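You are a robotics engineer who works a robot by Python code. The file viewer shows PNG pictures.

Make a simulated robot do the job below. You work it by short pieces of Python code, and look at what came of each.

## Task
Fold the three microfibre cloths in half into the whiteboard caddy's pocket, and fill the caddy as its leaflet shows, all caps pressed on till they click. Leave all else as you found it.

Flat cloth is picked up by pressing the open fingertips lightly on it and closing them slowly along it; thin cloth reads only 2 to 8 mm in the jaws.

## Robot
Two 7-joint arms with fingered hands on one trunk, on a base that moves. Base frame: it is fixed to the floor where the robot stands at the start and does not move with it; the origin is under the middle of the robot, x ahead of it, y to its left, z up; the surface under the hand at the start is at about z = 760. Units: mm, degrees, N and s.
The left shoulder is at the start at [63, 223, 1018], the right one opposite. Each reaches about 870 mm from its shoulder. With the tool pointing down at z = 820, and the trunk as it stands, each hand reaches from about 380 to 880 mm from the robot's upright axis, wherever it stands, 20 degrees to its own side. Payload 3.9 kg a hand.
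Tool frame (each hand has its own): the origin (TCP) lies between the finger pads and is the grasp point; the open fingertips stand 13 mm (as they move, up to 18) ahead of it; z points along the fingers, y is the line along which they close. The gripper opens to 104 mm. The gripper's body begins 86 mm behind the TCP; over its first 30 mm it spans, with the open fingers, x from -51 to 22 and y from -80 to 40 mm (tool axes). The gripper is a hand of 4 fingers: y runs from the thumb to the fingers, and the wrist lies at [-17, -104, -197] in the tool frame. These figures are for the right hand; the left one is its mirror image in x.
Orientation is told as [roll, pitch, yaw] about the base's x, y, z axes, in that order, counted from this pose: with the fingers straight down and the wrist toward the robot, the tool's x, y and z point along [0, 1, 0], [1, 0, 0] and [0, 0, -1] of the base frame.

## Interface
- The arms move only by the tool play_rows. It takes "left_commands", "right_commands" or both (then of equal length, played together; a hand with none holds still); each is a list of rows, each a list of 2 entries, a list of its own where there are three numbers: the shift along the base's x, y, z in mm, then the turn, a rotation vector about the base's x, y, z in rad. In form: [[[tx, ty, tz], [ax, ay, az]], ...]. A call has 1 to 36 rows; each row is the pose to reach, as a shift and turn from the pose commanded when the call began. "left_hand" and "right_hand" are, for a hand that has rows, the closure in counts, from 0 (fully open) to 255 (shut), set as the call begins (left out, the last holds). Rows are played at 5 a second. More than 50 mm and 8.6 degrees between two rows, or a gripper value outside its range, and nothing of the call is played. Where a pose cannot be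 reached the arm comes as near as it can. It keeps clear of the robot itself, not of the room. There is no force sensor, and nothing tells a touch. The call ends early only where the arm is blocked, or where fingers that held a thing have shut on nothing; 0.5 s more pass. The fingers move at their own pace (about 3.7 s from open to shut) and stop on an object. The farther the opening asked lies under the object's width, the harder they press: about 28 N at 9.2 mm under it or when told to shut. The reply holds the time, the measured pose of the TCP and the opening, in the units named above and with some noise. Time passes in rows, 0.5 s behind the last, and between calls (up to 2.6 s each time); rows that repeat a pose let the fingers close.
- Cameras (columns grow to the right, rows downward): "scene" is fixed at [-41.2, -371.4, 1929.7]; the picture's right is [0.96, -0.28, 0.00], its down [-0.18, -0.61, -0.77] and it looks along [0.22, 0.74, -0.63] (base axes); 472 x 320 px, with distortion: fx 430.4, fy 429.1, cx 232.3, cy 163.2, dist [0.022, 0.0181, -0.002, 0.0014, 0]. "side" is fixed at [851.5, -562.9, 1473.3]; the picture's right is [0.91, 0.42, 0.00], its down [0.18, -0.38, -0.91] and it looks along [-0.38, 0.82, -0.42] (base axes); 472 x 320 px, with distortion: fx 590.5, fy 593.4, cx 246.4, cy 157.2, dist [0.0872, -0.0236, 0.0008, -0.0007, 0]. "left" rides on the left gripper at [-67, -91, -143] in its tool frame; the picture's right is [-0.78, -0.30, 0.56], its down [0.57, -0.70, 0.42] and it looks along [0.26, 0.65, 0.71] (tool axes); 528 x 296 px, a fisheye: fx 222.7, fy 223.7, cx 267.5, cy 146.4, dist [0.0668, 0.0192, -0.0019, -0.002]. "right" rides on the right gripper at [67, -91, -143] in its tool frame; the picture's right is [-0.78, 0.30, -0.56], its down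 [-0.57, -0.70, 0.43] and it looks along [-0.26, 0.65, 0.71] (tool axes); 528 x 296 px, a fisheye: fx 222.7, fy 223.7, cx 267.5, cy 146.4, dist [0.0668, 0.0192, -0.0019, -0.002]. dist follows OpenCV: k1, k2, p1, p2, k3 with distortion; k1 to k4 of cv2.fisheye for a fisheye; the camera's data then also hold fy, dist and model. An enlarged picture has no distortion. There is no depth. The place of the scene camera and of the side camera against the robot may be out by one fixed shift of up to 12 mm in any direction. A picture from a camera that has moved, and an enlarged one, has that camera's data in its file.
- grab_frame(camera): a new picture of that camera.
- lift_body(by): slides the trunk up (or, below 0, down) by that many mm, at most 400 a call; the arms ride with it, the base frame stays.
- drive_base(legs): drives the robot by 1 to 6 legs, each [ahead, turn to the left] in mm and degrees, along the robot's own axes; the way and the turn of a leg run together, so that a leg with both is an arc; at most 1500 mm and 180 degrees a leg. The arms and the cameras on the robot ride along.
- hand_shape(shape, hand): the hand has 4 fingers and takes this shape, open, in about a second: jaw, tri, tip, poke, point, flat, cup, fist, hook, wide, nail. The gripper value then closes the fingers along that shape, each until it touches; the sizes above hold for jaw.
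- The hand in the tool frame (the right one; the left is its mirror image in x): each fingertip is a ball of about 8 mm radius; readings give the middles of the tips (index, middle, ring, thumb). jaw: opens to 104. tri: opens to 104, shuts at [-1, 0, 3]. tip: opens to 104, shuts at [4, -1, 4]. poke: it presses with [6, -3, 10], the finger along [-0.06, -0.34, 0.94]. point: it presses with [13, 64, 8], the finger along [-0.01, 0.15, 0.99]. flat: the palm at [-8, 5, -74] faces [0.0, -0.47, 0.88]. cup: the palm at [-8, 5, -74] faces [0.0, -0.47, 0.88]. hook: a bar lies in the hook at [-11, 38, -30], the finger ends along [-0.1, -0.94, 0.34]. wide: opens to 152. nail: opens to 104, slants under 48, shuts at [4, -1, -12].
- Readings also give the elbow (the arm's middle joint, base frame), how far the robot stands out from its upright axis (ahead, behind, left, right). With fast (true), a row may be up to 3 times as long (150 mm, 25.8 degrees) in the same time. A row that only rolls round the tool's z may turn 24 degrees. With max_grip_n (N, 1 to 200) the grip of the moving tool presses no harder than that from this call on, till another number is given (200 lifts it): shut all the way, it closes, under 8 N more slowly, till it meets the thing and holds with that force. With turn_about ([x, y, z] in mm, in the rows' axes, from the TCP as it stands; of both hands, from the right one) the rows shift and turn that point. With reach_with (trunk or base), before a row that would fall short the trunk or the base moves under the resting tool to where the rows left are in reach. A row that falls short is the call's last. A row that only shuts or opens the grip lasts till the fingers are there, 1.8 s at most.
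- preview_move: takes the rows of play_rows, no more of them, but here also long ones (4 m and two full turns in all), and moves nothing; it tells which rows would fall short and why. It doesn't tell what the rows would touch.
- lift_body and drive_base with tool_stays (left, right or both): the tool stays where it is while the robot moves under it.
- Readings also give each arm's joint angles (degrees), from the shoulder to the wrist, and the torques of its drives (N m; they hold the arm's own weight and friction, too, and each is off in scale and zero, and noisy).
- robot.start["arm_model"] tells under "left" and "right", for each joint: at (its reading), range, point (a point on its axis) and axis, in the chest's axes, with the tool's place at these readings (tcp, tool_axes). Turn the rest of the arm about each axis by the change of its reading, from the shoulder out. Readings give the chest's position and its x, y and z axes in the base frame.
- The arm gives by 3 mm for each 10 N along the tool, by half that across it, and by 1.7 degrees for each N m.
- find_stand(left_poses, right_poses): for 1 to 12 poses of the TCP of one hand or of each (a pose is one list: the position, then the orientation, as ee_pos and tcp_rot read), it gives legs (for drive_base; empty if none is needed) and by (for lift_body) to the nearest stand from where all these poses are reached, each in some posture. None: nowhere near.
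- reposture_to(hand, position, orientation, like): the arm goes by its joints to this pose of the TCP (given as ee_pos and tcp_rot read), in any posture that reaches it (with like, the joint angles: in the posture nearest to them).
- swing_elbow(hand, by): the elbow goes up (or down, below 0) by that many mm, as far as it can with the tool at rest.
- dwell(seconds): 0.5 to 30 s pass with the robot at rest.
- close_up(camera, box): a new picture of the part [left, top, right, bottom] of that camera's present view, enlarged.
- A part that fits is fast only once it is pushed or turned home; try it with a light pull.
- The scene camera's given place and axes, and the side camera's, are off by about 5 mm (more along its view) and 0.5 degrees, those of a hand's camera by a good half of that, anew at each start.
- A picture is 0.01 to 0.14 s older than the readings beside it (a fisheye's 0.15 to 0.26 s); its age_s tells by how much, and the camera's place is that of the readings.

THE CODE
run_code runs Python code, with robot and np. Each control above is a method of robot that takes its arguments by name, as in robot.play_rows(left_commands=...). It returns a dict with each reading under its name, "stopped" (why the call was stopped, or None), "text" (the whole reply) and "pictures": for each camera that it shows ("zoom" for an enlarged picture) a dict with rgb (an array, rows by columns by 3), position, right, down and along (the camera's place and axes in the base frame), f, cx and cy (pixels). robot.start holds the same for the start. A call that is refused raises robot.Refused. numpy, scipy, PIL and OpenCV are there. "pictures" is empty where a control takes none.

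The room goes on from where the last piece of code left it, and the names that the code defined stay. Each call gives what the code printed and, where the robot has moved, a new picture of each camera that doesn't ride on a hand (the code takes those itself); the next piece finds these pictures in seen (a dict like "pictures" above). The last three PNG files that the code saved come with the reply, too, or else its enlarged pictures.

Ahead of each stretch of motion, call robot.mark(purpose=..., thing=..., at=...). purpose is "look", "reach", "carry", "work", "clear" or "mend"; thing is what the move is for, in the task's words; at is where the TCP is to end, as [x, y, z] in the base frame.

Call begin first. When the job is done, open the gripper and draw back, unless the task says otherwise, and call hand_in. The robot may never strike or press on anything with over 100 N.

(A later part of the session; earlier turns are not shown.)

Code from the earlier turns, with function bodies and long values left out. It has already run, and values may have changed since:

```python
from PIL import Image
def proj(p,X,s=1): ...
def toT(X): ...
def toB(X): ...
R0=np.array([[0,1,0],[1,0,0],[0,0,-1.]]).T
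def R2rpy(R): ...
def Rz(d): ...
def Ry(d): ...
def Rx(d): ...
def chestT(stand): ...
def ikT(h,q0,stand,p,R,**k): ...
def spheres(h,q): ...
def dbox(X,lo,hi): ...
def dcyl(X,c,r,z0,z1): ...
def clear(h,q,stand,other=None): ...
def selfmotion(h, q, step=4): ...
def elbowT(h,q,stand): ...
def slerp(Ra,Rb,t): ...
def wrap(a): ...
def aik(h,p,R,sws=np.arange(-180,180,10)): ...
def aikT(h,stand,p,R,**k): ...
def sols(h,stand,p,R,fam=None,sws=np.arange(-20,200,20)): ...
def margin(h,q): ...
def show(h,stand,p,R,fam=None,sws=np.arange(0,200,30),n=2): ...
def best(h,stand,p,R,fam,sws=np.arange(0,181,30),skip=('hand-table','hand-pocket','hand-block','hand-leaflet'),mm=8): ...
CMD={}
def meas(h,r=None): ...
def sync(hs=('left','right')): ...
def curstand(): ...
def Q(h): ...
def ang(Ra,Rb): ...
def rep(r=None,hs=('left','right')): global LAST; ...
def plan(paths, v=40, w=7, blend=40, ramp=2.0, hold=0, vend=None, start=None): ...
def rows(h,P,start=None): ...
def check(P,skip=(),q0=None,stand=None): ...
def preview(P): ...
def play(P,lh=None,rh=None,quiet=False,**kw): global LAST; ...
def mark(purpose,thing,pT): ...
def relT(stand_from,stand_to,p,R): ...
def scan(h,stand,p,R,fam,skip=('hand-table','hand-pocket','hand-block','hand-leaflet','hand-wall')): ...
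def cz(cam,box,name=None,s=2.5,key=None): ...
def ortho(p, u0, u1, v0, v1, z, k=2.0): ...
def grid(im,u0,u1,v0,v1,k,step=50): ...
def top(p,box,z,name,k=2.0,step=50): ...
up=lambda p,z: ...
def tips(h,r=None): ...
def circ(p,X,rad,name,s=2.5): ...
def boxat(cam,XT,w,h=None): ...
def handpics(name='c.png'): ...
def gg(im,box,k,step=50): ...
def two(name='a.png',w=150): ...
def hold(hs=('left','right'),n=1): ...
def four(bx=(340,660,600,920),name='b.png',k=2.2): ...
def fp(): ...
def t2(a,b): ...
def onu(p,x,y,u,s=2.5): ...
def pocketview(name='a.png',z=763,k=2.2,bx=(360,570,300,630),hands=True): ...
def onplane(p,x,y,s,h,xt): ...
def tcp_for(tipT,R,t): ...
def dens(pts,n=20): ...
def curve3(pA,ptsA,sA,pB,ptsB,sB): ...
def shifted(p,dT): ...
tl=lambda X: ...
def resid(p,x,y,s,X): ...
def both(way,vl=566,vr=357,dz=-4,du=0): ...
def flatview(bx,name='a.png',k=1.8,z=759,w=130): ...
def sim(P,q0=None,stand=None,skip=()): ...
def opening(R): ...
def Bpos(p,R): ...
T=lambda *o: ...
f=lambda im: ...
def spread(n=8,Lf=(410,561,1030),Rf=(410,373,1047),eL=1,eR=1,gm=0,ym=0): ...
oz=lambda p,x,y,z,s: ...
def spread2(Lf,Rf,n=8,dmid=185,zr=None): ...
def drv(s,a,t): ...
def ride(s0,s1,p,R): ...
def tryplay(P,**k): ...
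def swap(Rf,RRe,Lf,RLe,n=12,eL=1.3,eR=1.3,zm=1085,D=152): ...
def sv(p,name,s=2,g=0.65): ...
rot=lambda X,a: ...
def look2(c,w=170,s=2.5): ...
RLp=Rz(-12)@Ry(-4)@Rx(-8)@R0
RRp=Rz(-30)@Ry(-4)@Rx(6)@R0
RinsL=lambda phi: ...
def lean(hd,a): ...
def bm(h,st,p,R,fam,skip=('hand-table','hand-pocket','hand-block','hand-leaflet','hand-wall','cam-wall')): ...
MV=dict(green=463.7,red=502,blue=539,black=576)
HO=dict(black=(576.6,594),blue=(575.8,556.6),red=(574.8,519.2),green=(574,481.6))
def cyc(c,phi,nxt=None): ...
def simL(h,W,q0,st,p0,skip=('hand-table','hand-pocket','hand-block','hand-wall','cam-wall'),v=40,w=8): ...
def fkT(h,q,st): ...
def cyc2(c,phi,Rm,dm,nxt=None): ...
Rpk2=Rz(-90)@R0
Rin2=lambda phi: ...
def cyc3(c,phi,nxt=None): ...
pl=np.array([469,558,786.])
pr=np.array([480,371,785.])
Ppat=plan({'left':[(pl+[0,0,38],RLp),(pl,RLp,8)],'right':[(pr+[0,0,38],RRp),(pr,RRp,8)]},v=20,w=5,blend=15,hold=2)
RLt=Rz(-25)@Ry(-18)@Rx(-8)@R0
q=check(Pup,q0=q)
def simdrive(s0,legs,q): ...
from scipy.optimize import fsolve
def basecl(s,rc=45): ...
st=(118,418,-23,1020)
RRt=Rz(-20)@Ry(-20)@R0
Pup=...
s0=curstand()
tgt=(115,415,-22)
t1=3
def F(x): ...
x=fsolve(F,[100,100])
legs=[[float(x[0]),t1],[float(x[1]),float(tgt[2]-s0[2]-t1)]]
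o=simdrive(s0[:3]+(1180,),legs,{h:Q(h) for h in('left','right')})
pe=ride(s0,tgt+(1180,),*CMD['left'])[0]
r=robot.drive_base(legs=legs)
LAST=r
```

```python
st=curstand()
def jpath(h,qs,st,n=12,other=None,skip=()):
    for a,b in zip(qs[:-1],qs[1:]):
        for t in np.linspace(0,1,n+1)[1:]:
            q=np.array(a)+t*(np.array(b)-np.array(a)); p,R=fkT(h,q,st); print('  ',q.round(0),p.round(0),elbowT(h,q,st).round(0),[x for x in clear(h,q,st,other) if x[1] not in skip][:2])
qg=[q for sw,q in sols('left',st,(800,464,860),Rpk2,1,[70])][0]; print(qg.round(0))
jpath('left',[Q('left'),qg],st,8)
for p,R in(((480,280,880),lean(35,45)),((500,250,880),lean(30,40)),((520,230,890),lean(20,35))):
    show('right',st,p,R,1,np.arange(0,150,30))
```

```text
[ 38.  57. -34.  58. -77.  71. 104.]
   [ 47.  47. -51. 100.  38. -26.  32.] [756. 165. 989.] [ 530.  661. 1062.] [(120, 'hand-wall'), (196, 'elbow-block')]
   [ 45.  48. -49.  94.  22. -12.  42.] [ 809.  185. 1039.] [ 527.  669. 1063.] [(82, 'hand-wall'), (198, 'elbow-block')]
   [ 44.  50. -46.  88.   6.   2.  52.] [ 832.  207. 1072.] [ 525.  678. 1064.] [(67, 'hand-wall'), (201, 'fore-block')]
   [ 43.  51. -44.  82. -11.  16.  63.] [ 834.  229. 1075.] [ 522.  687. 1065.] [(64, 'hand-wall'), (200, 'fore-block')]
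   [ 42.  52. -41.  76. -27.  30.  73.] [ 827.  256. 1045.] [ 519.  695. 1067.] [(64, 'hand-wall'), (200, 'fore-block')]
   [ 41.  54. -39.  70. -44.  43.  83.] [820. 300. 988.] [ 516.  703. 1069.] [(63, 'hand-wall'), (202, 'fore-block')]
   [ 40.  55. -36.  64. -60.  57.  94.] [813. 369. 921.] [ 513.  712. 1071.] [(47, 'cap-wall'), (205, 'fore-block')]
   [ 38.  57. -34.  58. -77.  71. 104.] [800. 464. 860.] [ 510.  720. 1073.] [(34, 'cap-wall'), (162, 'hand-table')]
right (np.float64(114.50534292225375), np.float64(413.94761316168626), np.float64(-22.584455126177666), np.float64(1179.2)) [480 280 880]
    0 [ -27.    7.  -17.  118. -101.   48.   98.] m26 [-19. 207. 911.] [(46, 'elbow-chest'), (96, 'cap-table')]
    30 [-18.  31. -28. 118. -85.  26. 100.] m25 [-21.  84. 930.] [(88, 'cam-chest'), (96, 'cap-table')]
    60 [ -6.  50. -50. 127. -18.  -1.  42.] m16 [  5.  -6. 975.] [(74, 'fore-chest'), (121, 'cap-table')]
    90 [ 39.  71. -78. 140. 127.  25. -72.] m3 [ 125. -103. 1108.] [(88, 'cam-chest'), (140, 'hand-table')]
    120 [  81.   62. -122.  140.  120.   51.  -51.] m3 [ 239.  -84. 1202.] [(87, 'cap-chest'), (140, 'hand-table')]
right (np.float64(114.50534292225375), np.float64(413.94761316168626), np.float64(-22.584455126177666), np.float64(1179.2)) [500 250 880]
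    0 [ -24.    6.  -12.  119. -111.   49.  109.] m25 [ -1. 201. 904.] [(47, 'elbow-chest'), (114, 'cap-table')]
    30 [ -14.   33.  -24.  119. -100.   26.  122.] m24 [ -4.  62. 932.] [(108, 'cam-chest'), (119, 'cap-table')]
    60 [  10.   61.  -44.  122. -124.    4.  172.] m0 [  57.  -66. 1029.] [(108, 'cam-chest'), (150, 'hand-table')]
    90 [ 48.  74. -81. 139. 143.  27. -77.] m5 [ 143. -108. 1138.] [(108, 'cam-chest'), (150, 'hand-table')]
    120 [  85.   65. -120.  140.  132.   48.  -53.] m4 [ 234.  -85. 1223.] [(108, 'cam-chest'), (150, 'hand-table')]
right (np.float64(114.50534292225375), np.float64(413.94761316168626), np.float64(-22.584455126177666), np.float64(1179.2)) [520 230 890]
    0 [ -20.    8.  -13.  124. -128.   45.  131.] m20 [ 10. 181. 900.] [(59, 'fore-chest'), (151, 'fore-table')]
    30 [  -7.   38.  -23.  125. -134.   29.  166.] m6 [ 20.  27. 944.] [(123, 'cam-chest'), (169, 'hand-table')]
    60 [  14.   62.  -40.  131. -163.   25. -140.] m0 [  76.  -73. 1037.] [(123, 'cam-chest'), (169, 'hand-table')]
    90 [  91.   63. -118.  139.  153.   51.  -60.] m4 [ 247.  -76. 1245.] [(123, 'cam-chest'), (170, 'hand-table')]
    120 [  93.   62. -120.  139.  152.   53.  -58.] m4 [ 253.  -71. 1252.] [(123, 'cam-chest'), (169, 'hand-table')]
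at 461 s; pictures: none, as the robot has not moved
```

```python
from scipy.interpolate import CubicSpline
def jrows(h,qs,ts,st,n):
    cs=CubicSpline(ts,np.array(qs,float),bc_type='natural'); tt=np.linspace(0,1,400); X=[fkT(h,cs(t),st) for t in tt]
    d=np.r_[0,np.cumsum([max(np.linalg.norm(a[0]-b[0]),ang(a[1],b[1])*5.5) for a,b in zip(X[:-1],X[1:])])]
    u=np.linspace(0,1,n+1)[1:]; e=0.18; vv=np.minimum(1,np.minimum(u-.5/n,1-u+.5/n)/e+.1); s=np.cumsum(vv); s=s/s[-1]*d[-1]
    return [fkT(h,cs(t),st) for t in np.interp(s,d,tt)],d[-1]
def track(h,rowsP,q0,st,skip=()):
    q=np.array(q0,float); er=0; mg=999; wc=(999,''); dq=0; qs=[]
    for p,R in rowsP:
        qn,e=ikT(h,q,st,p,R,it=20); dq=max(dq,abs(qn-q).max()); q=qn; er=max(er,e); mg=min(mg,margin(h,q)); qs.append(q)
        c=[x for x in clear(h,q,st) if x[1] not in skip][0]
        if c[0]<wc[0]: wc=c
    return round(er,1),round(mg),wc,round(dq),np.array(qs)
q0=Q('left'); res=[]
rng=np.random.default_rng(0)
for k in range(150):
    qm=np.array([45,55,-50,85,0,0,55.])+rng.normal(0,1,7)*[18,15,20,12,35,0,30]
    d=np.array([0,0,0,0,0,18,0.]); da=(qg-q0)*[.12,.12,.12,.12,0,0,0]
    Pr,Ln=jrows('left',[q0,qm-d-da,qm+d+da,qg],[0,.28,.55,1],st,26)
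    o=track('left',Pr,q0,st)
    if o[0]<1 and o[4][-1][5]>0 and o[2][0]>=30 and o[1]>20: res.append((Ln+10*o[3],Ln,qm,o,Pr))
res.sort(key=lambda a:a[0])
for r_ in res[:6]: print(round(r_[1]),r_[2].round(0),r_[3][:4],r_[3][4][-1].round(0),'zmax',max(p[2] for p,_ in r_[4]).round(0))
```

```text
621 [ 37.  52. -55.  93. -19.   0.  71.] (np.float64(0.1), 23, (40, 'wrist-wall'), 11) [  84.   69. -124.   69.   -7.   46.   79.] zmax 956.0
658 [ 30.  40. -48.  77. -27.   0.  66.] (np.float64(0.1), 38, (40, 'wrist-wall'), 10) [  73.   71. -105.   66.  -22.   49.   87.] zmax 937.0
678 [ 42.  49. -51.  78. -24.   0.  76.] (np.float64(0.1), 27, (37, 'hand-wall'), 9) [  82.   70. -120.   68.  -10.   47.   81.] zmax 979.0
680 [ 28.  63. -52.  85. -31.   0.  76.] (np.float64(0.1), 28, (40, 'wrist-wall'), 9) [  81.   70. -119.   68.  -11.   47.   81.] zmax 937.0
704 [ 23.  53. -43.  84. -28.   0.  68.] (np.float64(0.1), 38, (40, 'wrist-wall'), 9) [  72.   71. -104.   66.  -23.   50.   88.] zmax 937.0
674 [ 40.  33. -61.  71. -37.   0.  92.] (np.float64(0.1), 24, (30, 'cap-block'), 12) [  84.   69. -123.   69.   -7.   46.   79.] zmax 936.0
at 461 s; pictures: none, as the robot has not moved
```

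```python
Psw=res[1][4]; qe=res[1][3][4][-1]
for i in range(0,26,3): print(Psw[i][0].round(0),R2rpy(Psw[i][1]),res[1][3][4][i].round(0))
for phi in(-50,-60,-70):
    o=simL('left',cyc3('green',phi,'red')+cyc3('red',phi,'blue')+cyc3('blue',phi,'black')+cyc3('black',phi),qe,st,(np.array([800,464,860.]),Rpk2),skip=('hand-table','hand-pocket','hand-block','cam-table','cam-pocket','cam-block','wrist-wall','cap-wall'),w=8,v=40)
    print(phi,o[:4]); 
    if phi==-60: print(o[4][::8].round(0))
```

```text
[675. 159. 937.] [ -7.6 -18.6 -67.8] [ 47.  45. -54. 106.  53. -39.  22.]
[724. 171. 929.] [ -2.7 -22.1 -61.1] [ 43.  43. -52. 102.  38. -38.  29.]
[787. 201. 916.] [  6.6 -30.  -53.9] [ 35.  37. -46.  95.  11. -33.  37.]
[810. 236. 859.] [ 18.9 -35.8 -61.2] [ 25.  31. -40.  84. -12. -17.  38.]
[801. 256. 834.] [ 12.6 -36.8 -72.3] [ 32.  45. -53.  79.   4.   5.  40.]
[796. 292. 871.] [ 11.6 -38.4 -87.1] [ 43.  57. -68.  75.   6.  29.  49.]
[790. 349. 873.] [  8.4 -25.8 -94.3] [ 56.  65. -84.  72.  -3.  40.  62.]
[794. 415. 863.] [  3.1 -10.5 -93.1] [ 67.  69. -98.  69. -14.  46.  77.]
[799. 459. 860.] [  0.3  -1.  -90.4] [  73.   71. -105.   66.  -21.   49.   86.]
-50 (np.float64(162.4), 0, (96, 'elbow-disp'), 34)
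-60 (np.float64(0.1), 24, (86, 'cap-leaflet'), 18)
[[  69.   66. -105.   61.  -19.   49.   83.]
 [  32.   94.  -71.  106.    5.   31.   14.]
 [   1.   90.  -61.  109.   15.   63.  -66.]
 [  13.  104.  -56.  110.   15.   41.   -2.]
 [  55.   63.  -87.   50.  -30.   54.   81.]
 [   4.   97.  -47.  107.   10.   40.   -2.]
 [ -20.   91.  -41.  106.   11.   71.  -63.]
 [   2.   98.  -41.  100.   -1.   43.   20.]
 [  49.   70.  -73.   56.  -39.   60.   84.]
 [ -22.   95.  -24.  105.    9.   50.  -13.]
 [ -39.   88.  -16.  102.    5.   73.  -49.]
 [   7.   94.  -42.   89.  -13.   48.   37.]
 [  35.   79.  -61.   67.  -36.   57.   72.]
 [ -34.   90.  -15.  100.    6.   61.  -23.]]
-70 (np.float64(0.1), 23, (83, 'cap-leaflet'), 14)
at 461 s; pictures: none, as the robot has not moved
```

```python
qg2,_=ikT('left',qe,st,(806,464,845),Rpk2)
res=[]
for k in range(260):
    qm=np.array([40,52,-55,85,-10,0,60.])+rng.normal(0,1,7)*[12,12,15,10,20,0,20]
    d=np.array([0,0,0,0,0,14,0.]); da=(qg2-q0)*[.12,.12,.12,.12,.05,0,.05]
    Pr,Ln=jrows('left',[q0,qm-d-da,qm+d+da,qg2],[0,.3,.58,1],st,20)
    if min(p[2] for p,_ in Pr if p[1]<400)<875: continue
    o=track('left',Pr,q0,st)
    if o[0]<1 and o[4][-1][5]>0 and o[2][0]>=30 and o[1]>20: res.append((Ln+10*o[3]+2*abs(o[4][-1][2]+95),Ln,qm,o,Pr))
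res.sort(key=lambda a:a[0])
for r_ in res[:4]: print(round(r_[1]),r_[2].round(0),r_[3][:4],r_[3][4][-1].round(0))
Psw=res[0][4]
for i in range(1,20,2): print(Psw[i][0].round(0),R2rpy(Psw[i][1]),res[0][3][4][i].round(0))
pP=np.array([490,250,885.]); RP=lean(35,40)
qp=[q for sw,q in sols('right',st,pP,RP,1,[20])][0]
jpath('right',[Q('right'),qp],st,8,other=qg2)
```

```text
979 [ 39.  65. -36.  90. -22.   0.  48.] (np.float64(0.1), 23, (34, 'wrist-wall'), 17) [  82.   67. -124.   66.   -4.   47.   77.]
1234 [ 51.  44. -26.  96.  17.   0.  32.] (np.float64(0.1), 23, (34, 'wrist-wall'), 15) [  82.   67. -124.   66.   -4.   47.   77.]
1330 [ 47.  28. -17.  89. -22.   0.  44.] (np.float64(0.1), 38, (34, 'wrist-wall'), 13) [  71.   68. -105.   63.  -21.   50.   85.]
1437 [ 59.  46. -28.  96. -21.   0.  38.] (np.float64(0.1), 25, (34, 'wrist-wall'), 13) [  81.   67. -122.   65.   -6.   47.   78.]
[707. 171. 955.] [ -3.9 -21.8 -66. ] [ 47.  47. -52. 105.  49. -38.  23.]
[ 787.  213. 1005.] [  7.1 -30.3 -61.9] [ 44.  49. -45. 103.  34. -34.  27.]
[ 857.  275. 1070.] [ 22.9 -39.3 -62.5] [ 40.  51. -37. 101.  18. -30.  29.]
[ 903.  346. 1145.] [ 46.8 -44.6 -72.3] [ 35.  53. -27.  99.   2. -24.  27.]
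[ 918.  392. 1187.] [ 70.1 -36.4 -89.8] [ 33.  61. -25.  96.  -3. -10.  20.]
[ 901.  359. 1109.] [  60.8  -26.6 -100.3] [ 46.  73. -50.  92.   8.   7.  22.]
[ 868.  343. 1006.] [  41.4  -22.2 -102.2] [ 64.  74. -82.  85.   9.  21.  36.]
[835. 371. 914.] [ 21.  -15.3 -98.4] [  75.   70. -104.   76.    3.   33.   55.]
[812. 431. 859.] [  5.4  -5.2 -92.7] [  80.   67. -119.   69.   -2.   43.   70.]
[806. 464. 845.] [  0.  -0. -90.] [  82.   67. -124.   66.   -4.   47.   77.]
   [ 102.   46. -116.  121. -120.   75.  -20.] [477. 145. 847.] [ 320.  -11. 1280.] [(144, 'hand-table'), (145, 'wrist-chest')]
   [  85.   43. -101.  120. -118.   71.   -1.] [443. 267. 814.] [ 327.  -20. 1199.] [(99, 'hand-table'), (102, 'hand-pocket')]
   [  68.   39.  -87.  120. -115.   66.   18.] [420. 370. 826.] [ 311.  -21. 1116.] [(66, 'hand-pocket'), (91, 'wrist-chest')]
   [  51.   35.  -73.  120. -112.   61.   37.] [419. 435. 865.] [ 274.  -13. 1040.] [(71, 'hand-chest'), (98, 'hand-pocket')]
   [  34.   32.  -59.  120. -109.   56.   56.] [441. 453. 907.] [218.   6. 977.] [(72, 'hand-chest'), (141, 'hand-pocket')]
   [  16.   28.  -45.  119. -106.   52.   75.] [474. 423. 932.] [148.  35. 932.] [(110, 'fore-chest'), (155, 'cam-pocket')]
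   [  -1.   25.  -31.  119. -103.   47.   94.] [499. 351. 924.] [ 71.  73. 910.] [(92, 'fore-chest'), (149, 'fore-table')]
   [ -18.   21.  -17.  119. -100.   42.  113.] [490. 250. 885.] [ -7. 120. 913.] [(101, 'fore-chest'), (120, 'cap-table')]
at 461 s; pictures: none, as the robot has not moved
```

```python
qm=np.array([30,40,-48,77,-27,0,66.]); d=np.array([0,0,0,0,0,18,0.]); qgg,_=ikT('left',qg,st,(806,464,845),Rpk2); da=(qgg-q0)*[.12,.12,.12,.12,0,0,0]
Pr,Ln=jrows('left',[q0,qm-d-da,qm+d+da,qgg],[0,.28,.55,1],st,22)
zz=np.array([p[2] for p,_ in Pr]); vv=np.array([p[1] for p,_ in Pr])
ztar=np.interp(vv,[158,230,330,420,464],[937,905,885,862,845])
Psw=[(np.array([min(p[0],812),p[1],z]),R) for (p,R),z in zip(Pr,ztar)]
o=track('left',Psw,q0,st); print(o[:4])
for i in range(1,22,2): print(Psw[i][0].round(0),R2rpy(Psw[i][1]),o[4][i].round(0))
sm=selfmotion('right',Q('right'),10)
for q in sm[::3]: print(q.round(0),elbowT('right',q,st).round(0),round(margin('right',q)),clear('right',q,st)[:1])
```

```text
(np.float64(0.1), 25, (34, 'wrist-wall'), 12)
[691. 162. 935.] [ -6.  -19.5 -65.6] [ 46.  45. -53. 104.  48. -39.  25.]
[739. 177. 928.] [ -0.7 -23.6 -58.9] [ 42.  42. -51. 101.  32. -37.  32.]
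[785. 201. 918.] [  6.9 -30.1 -54.1] [ 35.  37. -46.  95.  11. -34.  38.]
[806. 228. 906.] [ 17.6 -35.8 -58.7] [ 28.  34. -41.  91.  -7. -25.  39.]
[796. 245. 902.] [ 15.1 -34.5 -68. ] [ 32.  48. -49.  94.  10. -14.  35.]
[796. 263. 898.] [ 10.4 -38.3 -76.5] [ 41.  58. -63.  89.  23.   8.  35.]
[795. 299. 891.] [ 11.  -36.3 -88.5] [ 55.  64. -84.  81.  22.  29.  42.]
[794. 346. 881.] [  8.5 -25.9 -93.7] [ 66.  67. -99.  76.  12.  38.  54.]
[798. 397. 868.] [  4.5 -14.1 -93.5] [  75.   68. -111.   71.    3.   43.   66.]
[804. 444. 853.] [  1.2  -4.1 -91.3] [  80.   67. -119.   67.   -4.   46.   75.]
[806. 464. 845.] [  0.  -0. -90.] [  81.   67. -122.   66.   -6.   47.   78.]
[  46.   62.  -51.  128. -162.  110.  -82.] [ 182.  -93. 1107.] 2 [(179, 'wrist-chest')]
[  63.   66.  -69.  126. -152.  106.  -71.] [ 206.  -97. 1168.] 9 [(179, 'wrist-chest')]
[  81.   67.  -88.  125. -143.  101.  -61.] [ 230.  -87. 1225.] 14 [(179, 'wrist-chest')]
[  99.   63. -107.  123. -135.   94.  -51.] [ 255.  -62. 1282.] 21 [(179, 'wrist-chest')]
[ 115.   54. -125.  122. -126.   84.  -42.] [ 281.  -17. 1337.] 22 [(179, 'wrist-chest')]
[ 128.   40. -139.  120. -117.   71.  -33.] [ 307.   54. 1384.] 8 [(177, 'elbow-chest')]
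at 461 s; pictures: none, as the robot has not moved
```

```python
qR=Q('right'); out=[]
for k in range(120):
    pk=np.array([490,250,890.])+rng.normal(0,1,3)*[12,25,10]; ya,al,ga=rng.uniform(20,50),rng.uniform(25,50),rng.uniform(0,35)
    Rk=Rz(ya)@Ry(-al)@Rx(ga)@R0
    pm=np.array([470,150,900.])+rng.normal(0,1,3)*[30,50,20]; Rm=Rz(rng.uniform(-60,0))@Ry(-rng.uniform(0,40))@Rx(rng.uniform(20,80))@R0
    Pr=plan({'right':[(pm,Rm),(pk,Rk)]},v=40,w=7.5,blend=120)['right']
    o=track('right',Pr,qR,st)
    if o[0]<1 and o[1]>8 and o[2][0]>40: out.append((elbowT('right',o[4][-1],st)[2]+8*len(Pr),len(Pr),pm,Rm,pk,Rk,(ya,al,ga),o))
out.sort(key=lambda a:a[0])
for a in out[:6]: print(a[1],a[2].round(0),R2rpy(a[3]),a[4].round(0),np.round(a[6]),a[7][:4],a[7][4][-1].round(0),elbowT('right',a[7][4][-1],st).round(0))
```

```text
at 461 s; pictures: none, as the robot has not moved
```

```python
def los(h,q,tg):
    X,r,n=spheres(h,q); Rc,c=chestT(st); X=X@Rc.T+c; o=toT(np.array([-41.2,-371.4,1929.7])); m=999
    for t in tg:
        d=np.array(t,float)-o; d/=np.linalg.norm(d); m=min(m,(np.linalg.norm(np.cross(X-o,d),axis=1)-r).min())
    return round(m)
TG=[(575,390,802),(575,482,802),(575,594,802),(575,438,900),(740,464,772)]
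out=[]
for i0 in(3,6,9):
  qs0=sm[i0]
  for k in range(70):
    pk=np.array([480,230,890.])+rng.normal(0,1,3)*[15,40,10]; ya,al,ga=rng.uniform(0,50),rng.uniform(25,55),rng.uniform(-10,35)
    Rk=Rz(ya)@Ry(-al)@Rx(ga)@R0
    pm=(pk+CMD['right'][0])/2+rng.normal(0,1,3)*[20,20,10]; Rm=Rx(0)@Rz(rng.uniform(-50,0))@Ry(-rng.uniform(10,50))@Rx(rng.uniform(0,60))@R0
    Pr=plan({'right':[(pm,Rm),(pk,Rk)]},v=40,w=7.5,blend=120)['right']
    o=track('right',Pr,qs0,st)
    if o[0]<1 and o[1]>3 and o[2][0]>40: out.append((los('right',o[4][-1],TG),i0,len(Pr),pm,Rm,pk,Rk,(ya,al,ga),o))
out.sort(key=lambda a:-a[0])
for a in out[:10]: print(a[:3],a[3].round(0),R2rpy(a[4]),a[5].round(0),np.round(a[7]),a[8][:4],a[8][4][-1].round(0),elbowT('right',a[8][4][-1],st).round(0))
print([los('right',q,TG) for q in sm[::3]])
```

```text
(85, 9, 16) [532. 119. 919.] [  5.  -12.3 -37.5] [500. 227. 874.] [28. 36. 26.] (np.float64(0.1), 7, (135, 'hand-table'), 89) [  70.   71. -102.  109. -137.  -29. -130.] [ 191. -103. 1187.]
[-9, -9, -9, -9, -36, -43]
at 461 s; pictures: none, as the robot has not moved
```

```python
def obst(X):
    o={'disp':dbox(X,[-112,955,0],[205,1290,990]),'jug':dcyl(X,(48,1108),140,990,1480),'table':dbox(X,[347,-700,725],[900,1293,757]),
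     'wall':905-X[:,0],'lwall':1305-X[:,1],'pocket':dbox(X,[372,314,757],[542,618,788]),'block':dbox(X,[540,312,757],[610,615,802]),
     'leaflet':dbox((X-[691,0,757])@Ry(27),[0,865,0],[120,1297,312])}
    for k,(c,r_,z) in EXTRA.items(): o[k]=dcyl(X,c,r_,757,z)
    return o
EXTRA={k:(HO[k],10,890) for k in HO}; EXTRA['bottle']=((573,438),18,895)
for lam in(40,50,60):
    Re=Rz(-7)@Ry(-lam)@Rz(-90)@R0
    for sw,q in sols('right',st,(790,380,772),Re,None,[30,60,90,120]):
        if margin('right',q)>5: print(lam,sw,q.round(0),[x for x in clear('right',q,st) if x[1]!='hand-table'][:3])
    Rs_=Rx(-(90-lam))@R0
    for sw,q in sols('right',st,(571,342,858),Rs_,None,[60,90,120]):
        if margin('right',q)>5: print('   slot',sw,q.round(0),clear('right',q,st)[:3])
EXTRA={}
```

```text
slot 90 [  82.   -1.  -87.   81. -152.  108. -125.] [(2, 'hand-bottle'), (41, 'hand-green'), (75, 'hand-red')]
   slot 120 [  96.   -2. -110.   95.   51. -101.   85.] [(2, 'hand-bottle'), (41, 'hand-green'), (75, 'hand-red')]
   slot 120 [ 102.   -5. -103.   76. -125.   96. -112.] [(2, 'hand-bottle'), (41, 'hand-green'), (75, 'hand-red')]
   slot 90 [  73.    7.  -96.   98.   26. -107.   73.] [(17, 'hand-bottle'), (58, 'hand-green'), (86, 'cam-red')]
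   slot 90 [  82.    6.  -86.   87. -147.  102. -119.] [(17, 'hand-bottle'), (58, 'hand-green'), (86, 'cam-red')]
   slot 120 [  98.    5. -109.  102.   51.  -93.   91.] [(17, 'hand-bottle'), (58, 'hand-green'), (86, 'cam-red')]
   slot 120 [ 103.    1. -102.   83. -123.   88. -106.] [(17, 'hand-bottle'), (58, 'hand-green'), (86, 'cam-red')]
   slot 60 [  49.    7.  -80.   99.    3. -106.   57.] [(31, 'hand-bottle'), (74, 'hand-green'), (101, 'cam-red')]
   slot 90 [  73.   13.  -94.  105.   28. -100.   78.] [(31, 'hand-bottle'), (74, 'hand-green'), (101, 'cam-red')]
   slot 90 [  82.   12.  -84.   92. -144.   95. -114.] [(31, 'hand-bottle'), (74, 'hand-green'), (101, 'cam-red')]
   slot 120 [  99.   11. -109.  108.   49.  -85.   97.] [(31, 'hand-bottle'), (74, 'hand-green'), (101, 'cam-red')]
   slot 120 [ 104.    8. -101.   89. -122.   81. -101.] [(31, 'hand-bottle'), (74, 'hand-green'), (101, 'cam-red')]
at 461 s; pictures: none, as the robot has not moved
```

```python
out=[]
for k in range(250):
    pk=np.array([rng.uniform(250,480),rng.uniform(-330,0),rng.uniform(860,950)]); ya,al,ga=rng.uniform(-90,-10),rng.uniform(10,60),rng.uniform(0,70)
    Rk=Rz(ya)@Ry(-al)@Rx(ga)@R0
    Pr=plan({'right':[(pk,Rk)]},v=40,w=7.5)['right']
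    o=track('right',Pr,qR,st)
    if o[0]<1 and o[1]>12 and o[2][0]>50: out.append((los('right',o[4][-1],TG),len(Pr),pk,Rk,(ya,al,ga),o))
out.sort(key=lambda a:-a[0])
for a in out[:10]: print(a[:2],a[2].round(0),np.round(a[4]),a[5][:4],a[5][4][-1].round(0),elbowT('right',a[5][4][-1],st).round(0))
print([los('right',qR,[t]) for t in TG])
```

```text
[-54, -11, 33, -1, -10]
at 461 s; pictures: none, as the robot has not moved
```

```python
for pk,(ya,al,ga) in [((400,-120,920),(-70,25,10)),((380,-200,920),(-80,25,10)),((450,-150,920),(-70,35,30)),((300,-250,920),(-90,20,0)),((450,-100,900),(-64,20,45)),((480,0,900),(-50,20,60))]:
    Rk=Rz(ya)@Ry(-al)@Rx(ga)@R0; Pr=plan({'right':[(pk,Rk)]},v=40,w=7.5)['right']; o=track('right',Pr,qR,st); q=o[4][-1]
    print(pk,(ya,al,ga),o[:4],q.round(0),elbowT('right',q,st).round(0),[los('right',q,[t]) for t in TG])
X,r_,n_=spheres('right',qR); Rc,c=chestT(st); print([(n,(Rc@x+c).round(0).tolist()) for x,n in zip(X[:4],n_)])
```

```text
(400, -120, 920) (-70, 25, 10) (np.float64(0.1), 2, (157, 'wrist-chest'), 14) [ 118.   93. -145.  136. -162.   76.  -43.] [  95.  -90. 1308.] [75, 84, 97, 114, 129]
(380, -200, 920) (-80, 25, 10) (np.float64(0.1), 1, (174, 'wrist-chest'), 12) [ 118.  100. -146.  126. -159.   71.  -48.] [  64.  -90. 1295.] [96, 95, 97, 126, 151]
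(450, -150, 920) (-70, 35, 30) (np.float64(127.1), 2, (162, 'wrist-chest'), 14) [ 115.   59. -145.  123. -153.   83.  -12.] [ 256.  -39. 1332.] [-18, 19, 52, 36, 30]
(300, -250, 920) (-90, 20, 0) (np.float64(0.0), 0, (175, 'wrist-chest'), 11) [ 123.  115. -146.  120. -150.   75.  -69.] [  -2.  -79. 1263.] [122, 104, 96, 135, 179]
(450, -100, 900) (-64, 20, 45) (np.float64(129.1), 1, (155, 'wrist-chest'), 13) [ 123.  100. -146.  131. -161.   44.  -37.] [  60.  -88. 1301.] [96, 94, 96, 125, 150]
(480, 0, 900) (-50, 20, 60) (np.float64(243.5), 9, (142, 'wrist-chest'), 11) [ 121.   64. -138.  128. -154.   54.  -17.] [ 231.  -41. 1352.] [-19, 13, 51, 32, 21]
[('up', [113.0, 183.0, 1209.0]), ('up', [175.0, 120.0, 1260.0]), ('up', [237.0, 57.0, 1311.0]), ('elbow', [290.0, 4.0, 1354.0])]
at 461 s; pictures: none, as the robot has not moved
```

```python
TG=[(575,390,802),(573,438,802),(575,482,802),(575,594,802),(575,438,900),(575,482,900),(740,464,772),(810,464,772),(810,576,772)]
for q in sm[:12:1]: print(elbowT('right',q,st).round(0),round(margin('right',q)),[los('right',q,[t]) for t in TG])
```

```text
[ 182.  -93. 1107.] 2 [-9, 20, 46, 112, 52, 79, 28, 37, 87]
[ 190.  -96. 1128.] 6 [-9, 20, 46, 112, 52, 79, 27, 35, 85]
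[ 198.  -97. 1148.] 7 [-9, 20, 46, 111, 52, 79, 26, 33, 84]
[ 206.  -97. 1168.] 9 [-9, 20, 46, 109, 52, 79, 24, 31, 83]
[ 214.  -95. 1188.] 10 [-9, 20, 46, 107, 52, 79, 23, 30, 82]
[ 222.  -92. 1207.] 12 [-9, 20, 46, 105, 52, 79, 23, 29, 81]
[ 230.  -87. 1225.] 14 [-9, 20, 46, 98, 52, 79, 22, 28, 80]
[ 238.  -81. 1244.] 16 [-9, 20, 46, 90, 52, 79, 21, 27, 79]
[ 246.  -72. 1263.] 19 [-9, 20, 46, 81, 52, 79, 20, 26, 79]
[ 255.  -62. 1282.] 21 [-9, 20, 46, 72, 52, 79, 19, 25, 78]
[ 264.  -50. 1301.] 21 [-9, 20, 39, 62, 52, 73, 19, 25, 77]
[ 272.  -35. 1319.] 22 [-17, 4, 23, 53, 38, 56, 18, 24, 73]
at 461 s; pictures: none, as the robot has not moved
```

```python
mark('clear','right arm, out of the way of the markers',CMD['right'][0])
r=robot.swing_elbow(hand='right',by=-110); rep(r,('right',))
mark('reach','green marker',(806,464,845))
r=robot.hand_shape(shape='tri',hand='left'); rep(r,('left',)); fp()
```

```text
t 462.9 stopped: None stand [ 115.   414.5  -22.6 1179.1]
  right [500.2  24.  927.5] rpy [ -0.  -20.1 -63.9] err [0.3 0.3 0.4] 0.1 w 29.2 q [  86.   66.  -94.  124. -141.   99.  -58.] el [ 237.  -81. 1241.] [(84, 'cam-ocam'), (179, 'wrist-chest')]
t 463.8 stopped: None stand [ 114.8  414.1  -22.6 1179.1]
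  left [669.9 158.5 937.4] rpy [ -8.1 -18.2 -68.6] err [-0.1  0.   0.2] 0.0 w 101.2 q [ 48.  45. -54. 106.  55. -40.  22.] el [ 532.  652. 1061.] [(84, 'cam-ocam'), (184, 'hand-wall')]
left [[-12.4, 58.6, 3.3], [11.5, 59.0, 4.5], [30.3, -7.7, -51.0], [0.0, -57.9, 1.9]]
right [[8.6, 21.9, 3.7], [-10.2, 22.1, 3.1], [-30.5, 23.0, -0.6], [-0.2, -22.4, 3.2]]
at 464 s; pictures: scene, side
```

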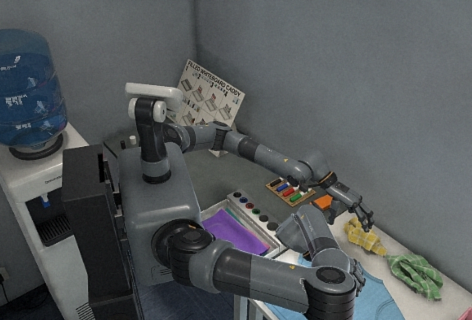

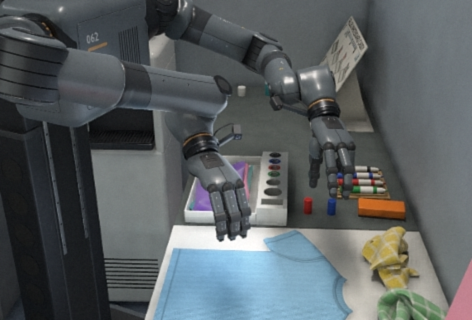

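```python
W=[Psw[i] for i in(3,5,7,9,11,13,15,17)]+[((805,455,850),Psw[19][1]),((807,463,806),Rpk2,14)]
P=plan({'left':W},v=42,w=7.5,blend=30)
q=check(P,skip=('hand-table',))
if preview(P):
    mark('reach','green marker',(807,463,806)); tryplay(P,lh=191); fp()
```

```text
sim left rows 20 err 0.1 margin 23 q [  77.   63. -124.   62.   -0.   45.   73.] el [ 554.  683. 1188.] [(33, 'wrist-wall', 19), (80, 'hand-wall', 10), (87, 'cam-ocam', 0), (110, 'fore-block', 5)]
  preview: every row is in reach
t 468.3 stopped: None stand [ 114.8  414.2  -22.6 1179.1]
  NOTE ["left joints allow a turn about the tool's z of: [40.0, -210.0]"]
  left [807.4 463.7 805.8] rpy [  0.   -0.1 -90.3] err [ 0.4  0.7 -0.2] 0.3 w 27.3 q [  76.   63. -121.   61.   -3.   46.   74.] el [ 552.  686. 1183.] [(32, 'wrist-wall'), (109, 'hand-table')]
left [[-9.0, 21.8, 3.5], [11.3, 21.6, 3.7], [30.3, -6.9, -53.7], [0.1, -22.6, 3.3]]
right [[8.6, 21.9, 3.7], [-10.2, 22.1, 3.1], [-30.5, 23.0, -0.6], [-0.2, -22.4, 3.2]]
at 468 s; pictures: scene, side
```

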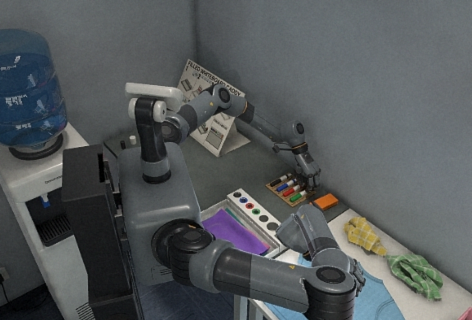

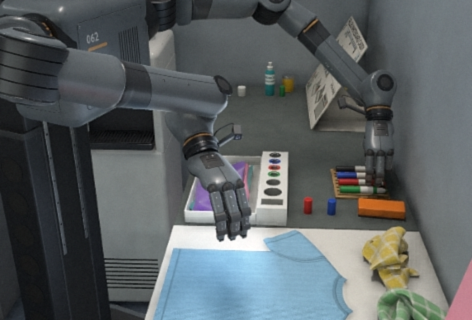

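```python
def ov(p,name,s,pts=(),g=0.7,col=(255,255,0)):
    im=(255*(p['rgb']/255.)**g).astype(np.uint8); I=Image.fromarray(im).resize((int(im.shape[1]*s),int(im.shape[0]*s)),Image.LANCZOS)
    from PIL import ImageDraw
    d=ImageDraw.Draw(I)
    for X in pts:
        x,y=proj(p,toB(np.array(X,float)),s)[0]; d.line([x-5,y,x+5,y],fill=col); d.line([x,y-5,x,y+5],fill=col)
    if name: I.save(name)
    return I
tp=[toT(t) for t in tips('left')]; print(np.round(tp,1))
mk=[(u,v,772.3) for u in(737,857) for v in MV.values()]
L=cz('left',boxat('left',[800,475,780],150,150)); ov(L,'a.png',2,tp+mk)
Sd=cz('side',boxat('side',[800,470,800],80)); ov(Sd,'b.png',2.2,tp+mk)
Sc=cz('scene',boxat('scene',[800,470,800],80)); ov(Sc,'c.png',2.2,tp+mk)
```

```text
[[798.3 441.9 802.3]
 [818.6 442.  802.1]
 [837.7 470.5 859.5]
 [807.6 486.3 802.5]]
at 468 s; pictures: a.png, b.png, c.png
```

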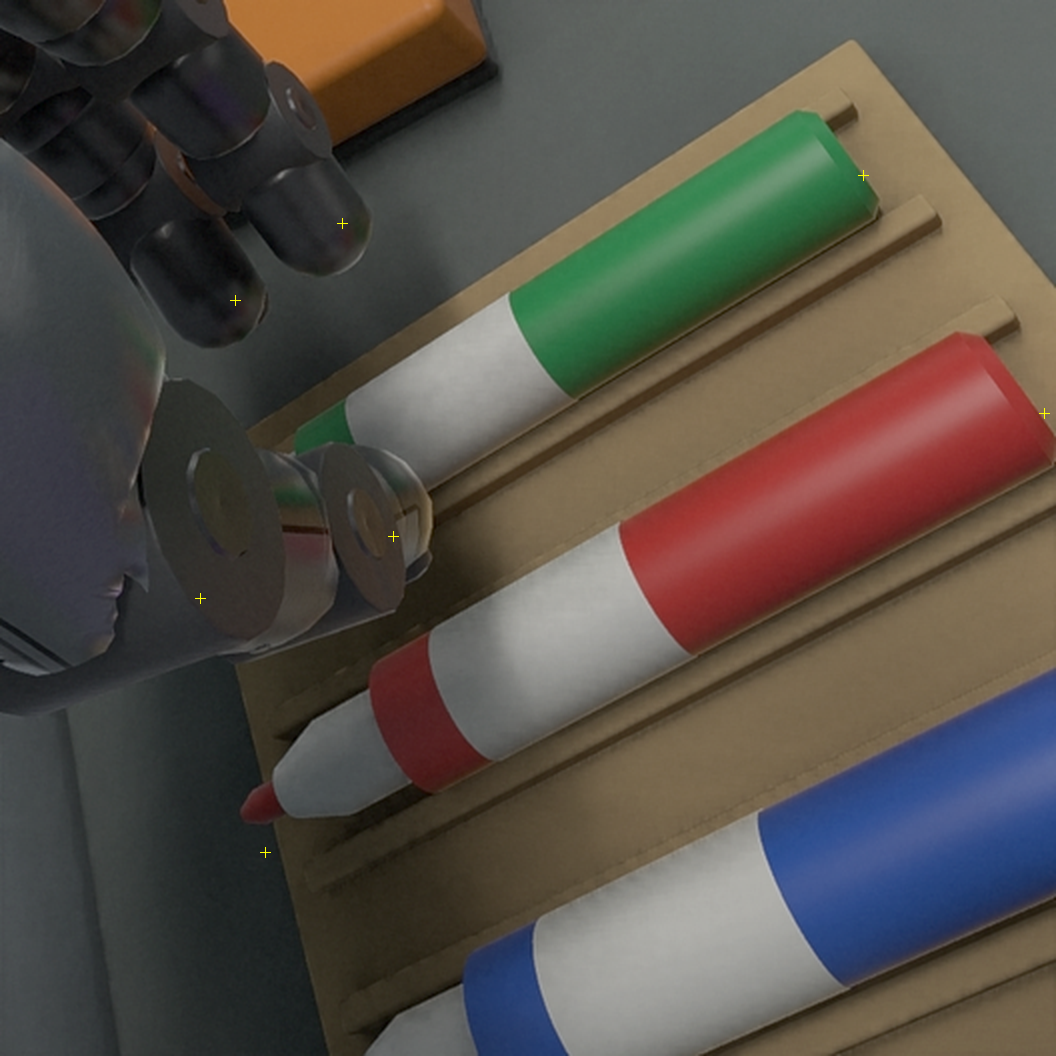

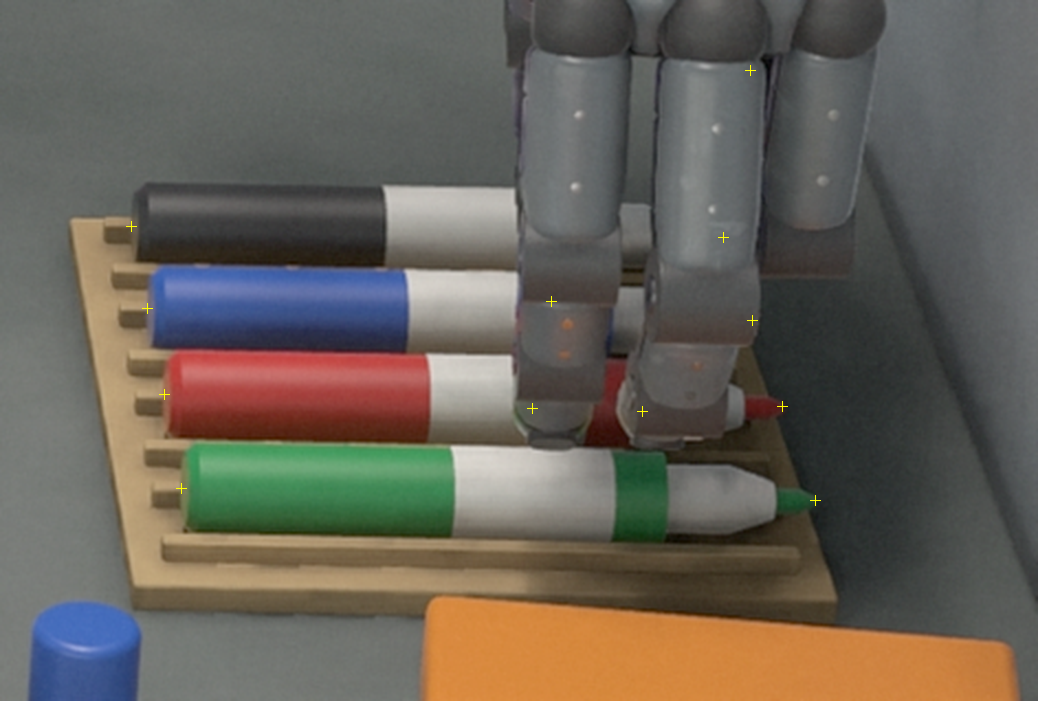

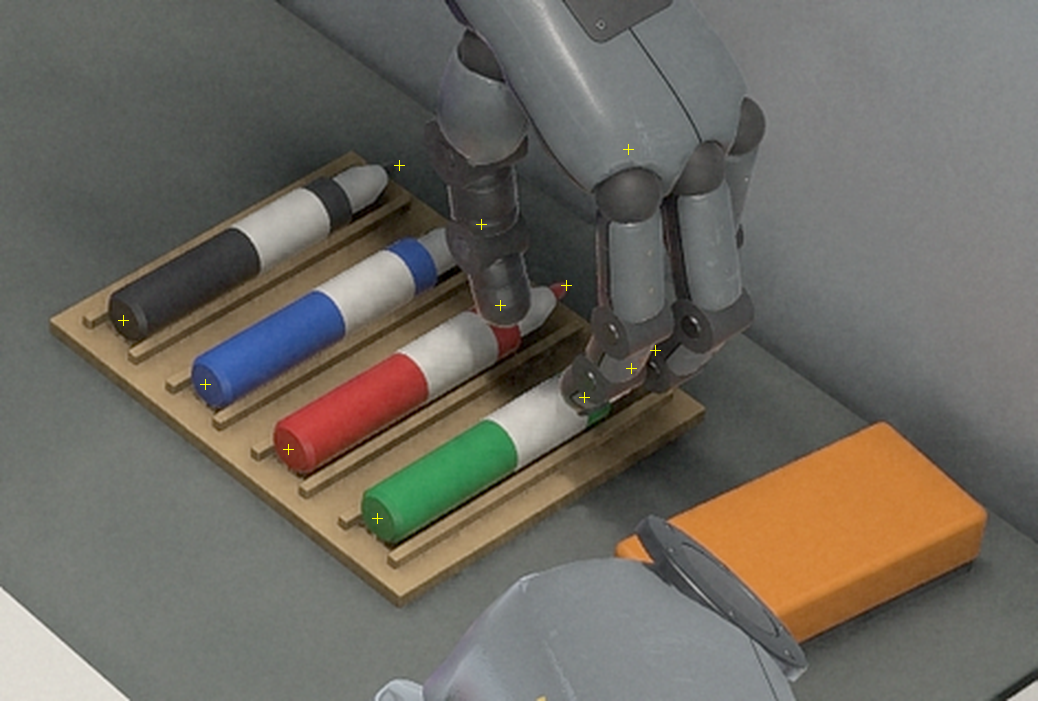

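```python
Rpk=Rz(-90)@Ry(5)@R0
P=plan({'left':[((806,460.7,796),Rpk),((806,460.7,780),Rpk,5)]},v=7,w=3,blend=4)
check(P,skip=('hand-table',))
mark('reach','green marker',(806,460.7,780)); tryplay(P,lh=202); fp()
tp=[toT(t) for t in tips('left')]
L=cz('left',boxat('left',[800,465,776],110,110)); ov(L,'a.png',2,tp)
Sd=cz('side',boxat('side',[800,470,790],80)); ov(Sd,'b.png',2.2)
Sc=cz('scene',boxat('scene',[800,470,790],80)); ov(Sc,'c.png',2.2)
```

```text
sim left rows 6 err 0.0 margin 23 q [  76.   59. -124.   58.   -5.   44.   77.] el [ 559.  668. 1175.] [(34, 'wrist-wall', 0), (169, 'cam-block', 5), (204, 'fore-leaflet', 0), (229, 'cam-pocket', 5)]
t 469.8 stopped: None stand [ 115.   414.3  -22.6 1179.1]
  NOTE ["left joints allow a turn about the tool's z of: [30.0, -200.0]"]
  left [806.2 460.4 779.8] rpy [  0.1   5.  -90.1] err [ 0.2 -0.3 -0.2] 0.1 w 21.3 q [  76.   59. -123.   58.   -6.   44.   77.] el [ 558.  668. 1175.] [(34, 'wrist-wall'), (83, 'hand-table')]
left [[-8.6, 19.7, 3.8], [11.1, 17.4, 4.3], [30.3, -6.9, -53.7], [0.8, -20.2, 2.9]]
right [[8.6, 21.9, 3.7], [-10.2, 22.1, 3.1], [-30.5, 23.0, -0.6], [-0.2, -22.4, 3.2]]
at 470 s; pictures: scene, side, a.png, b.png, c.png
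```

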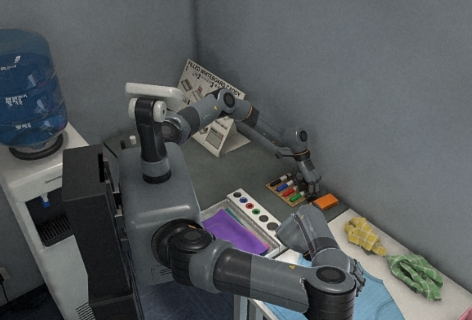

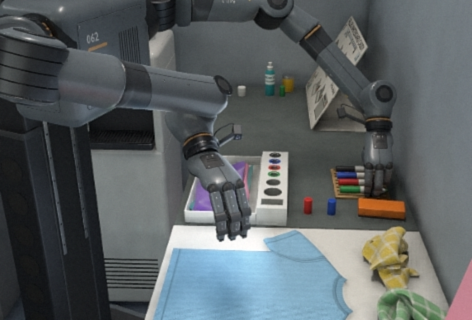

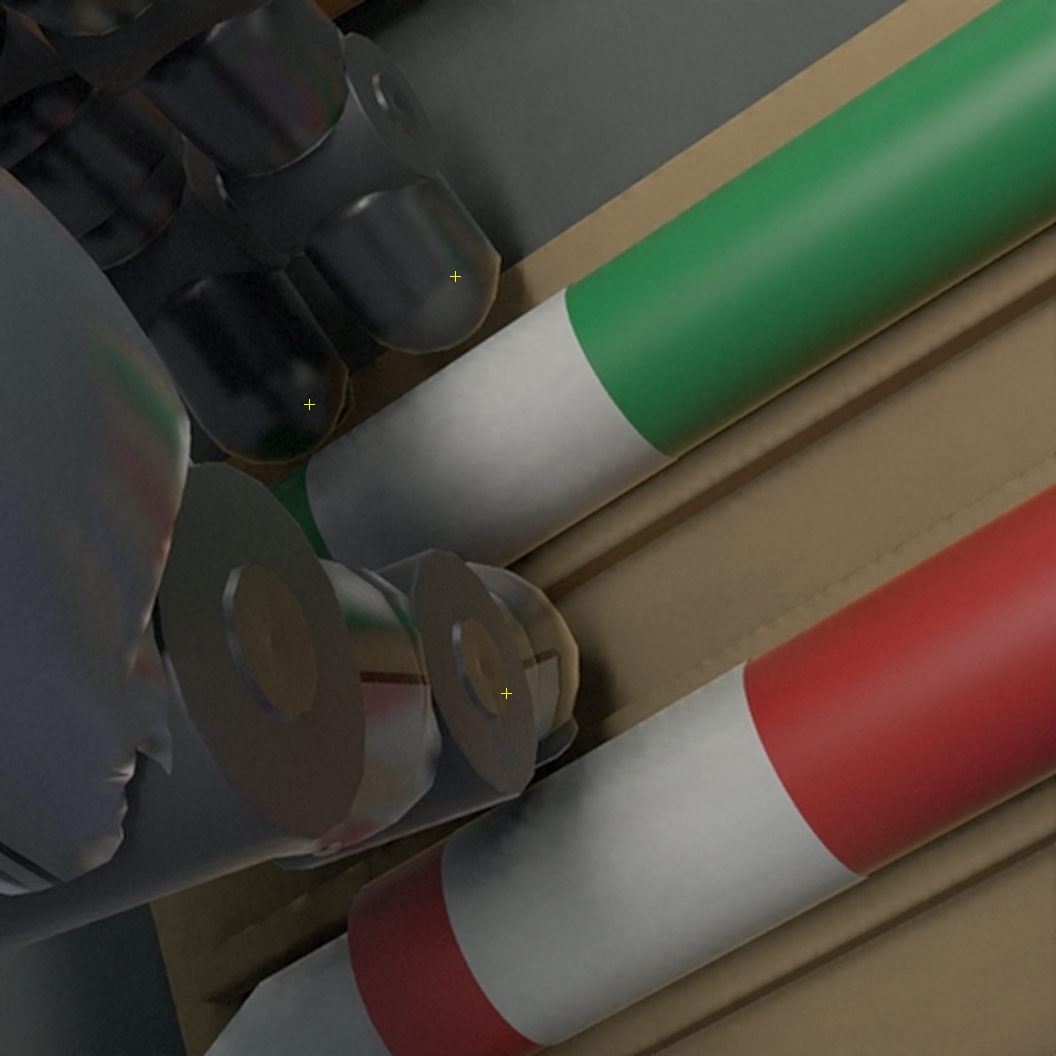

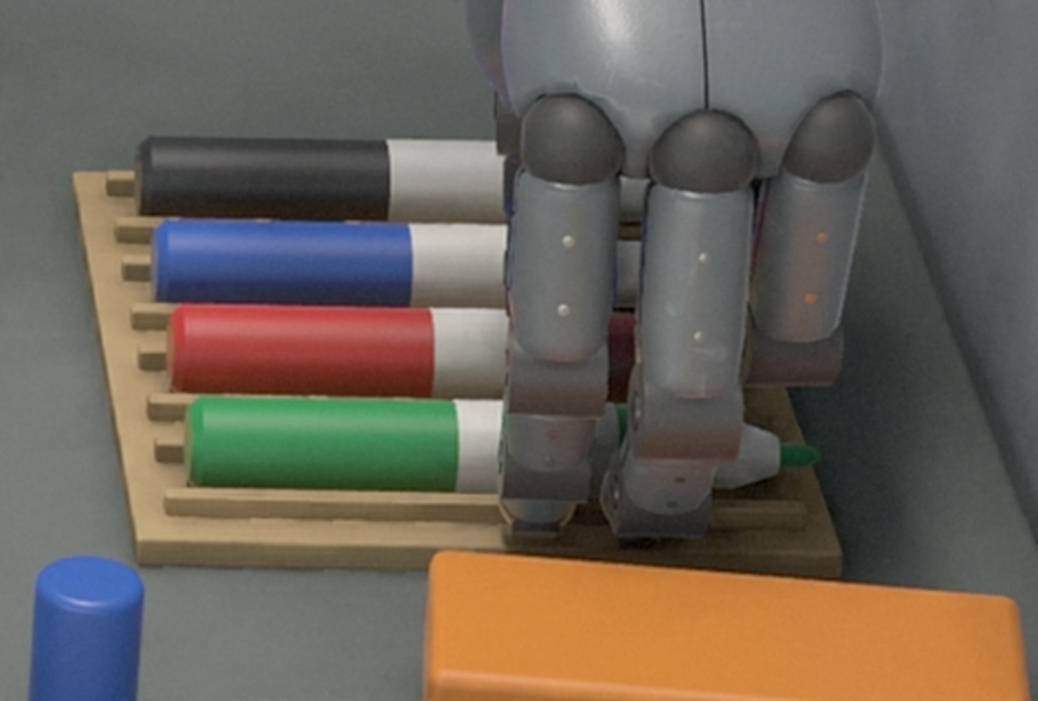

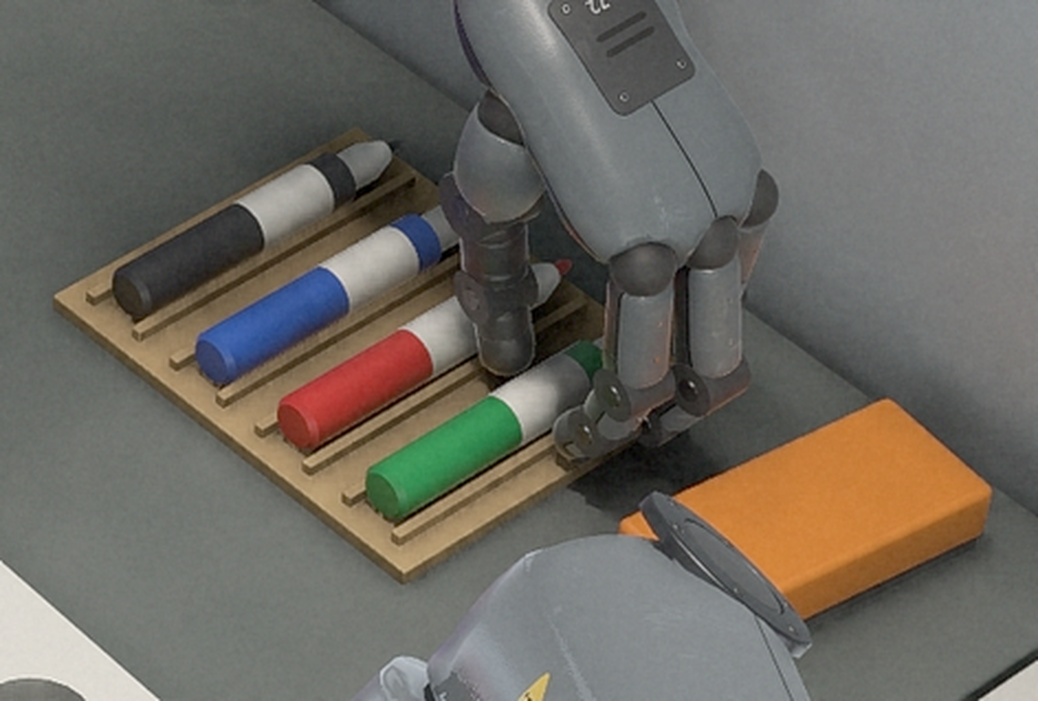

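```python
PHI=-62; Ri=Rin2(PHI)
def carryP(c,hov,v0,start=None):
    Rm=slerp(Rpk,Ri,.5)
    return plan({'left':[((805,v0,822),Rpk,22),((705,(v0+hov[1])/2+5,890),Rm),(hov+np.array([12,0,14]),slerp(Rpk,Ri,.95)),(hov,Ri,16)]},v=36,w=7,blend=[22,70,12],start=start)
hov=np.array([574,481.6,888])-6*Ri[:,2]-np.array([3,3,0])
P=carryP('green',hov,460.7); q=check(P,skip=('hand-table',)); print(hov)
mark('reach','green marker',(806,460.7,780.5))
tryplay({'left':[(np.array([806,460.7,780.6]),Rpk)]*3},lh=255,max_grip_n=15); fp()
if 13<LAST['left_width']<20 and preview(P):
    mark('carry','green marker',hov); tryplay(P); fp()
```

```text
sim left rows 20 err 0.1 margin 23 q [ 25.  96. -88. 113.  21.  67. -72.] el [ 417.  842. 1190.] [(34, 'cam-block', 19), (35, 'wrist-wall', 0), (44, 'cam-table', 19), (52, 'cam-pocket', 19)]
[568.2 483.9 888. ]
t 471.3 stopped: None stand [ 114.8  414.1  -22.6 1179.1]
  NOTE ["left joints allow a turn about the tool's z of: [30.0, -200.0]"]
  left [806.5 460.9 781. ] rpy [  0.2   5.  -90.1] err [0.5 0.2 0.4] 0.2 w 12.7 q [  76.   59. -123.   58.   -6.   44.   77.] el [ 558.  668. 1175.] [(34, 'wrist-wall'), (83, 'hand-table')]
left [[-8.7, 15.5, 4.4], [11.5, 14.8, 4.0], [30.1, -7.7, -62.6], [0.4, -12.8, 3.1]]
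right [[8.6, 21.9, 3.7], [-10.2, 22.1, 3.1], [-30.5, 23.0, -0.6], [-0.2, -22.4, 3.2]]
at 471 s; pictures: scene, side
```

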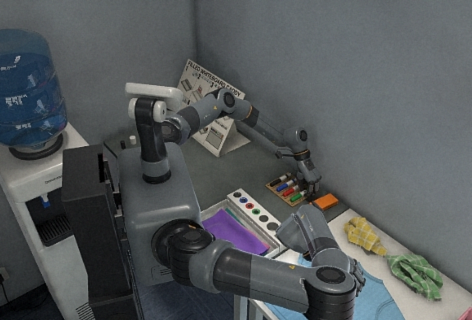

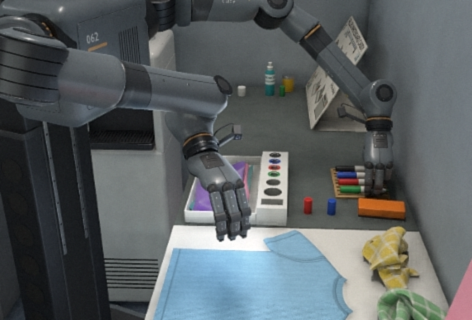

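```python
L=cz('left',boxat('left',[800,465,776],110,110)); ov(L,'a.png',2)
Sd=cz('side',boxat('side',[800,470,790],80)); ov(Sd,'b.png',2.2)
Sc=cz('scene',boxat('scene',[800,470,790],80)); ov(Sc,'c.png',2.2)
```

```text
at 471 s; pictures: a.png, b.png, c.png
```

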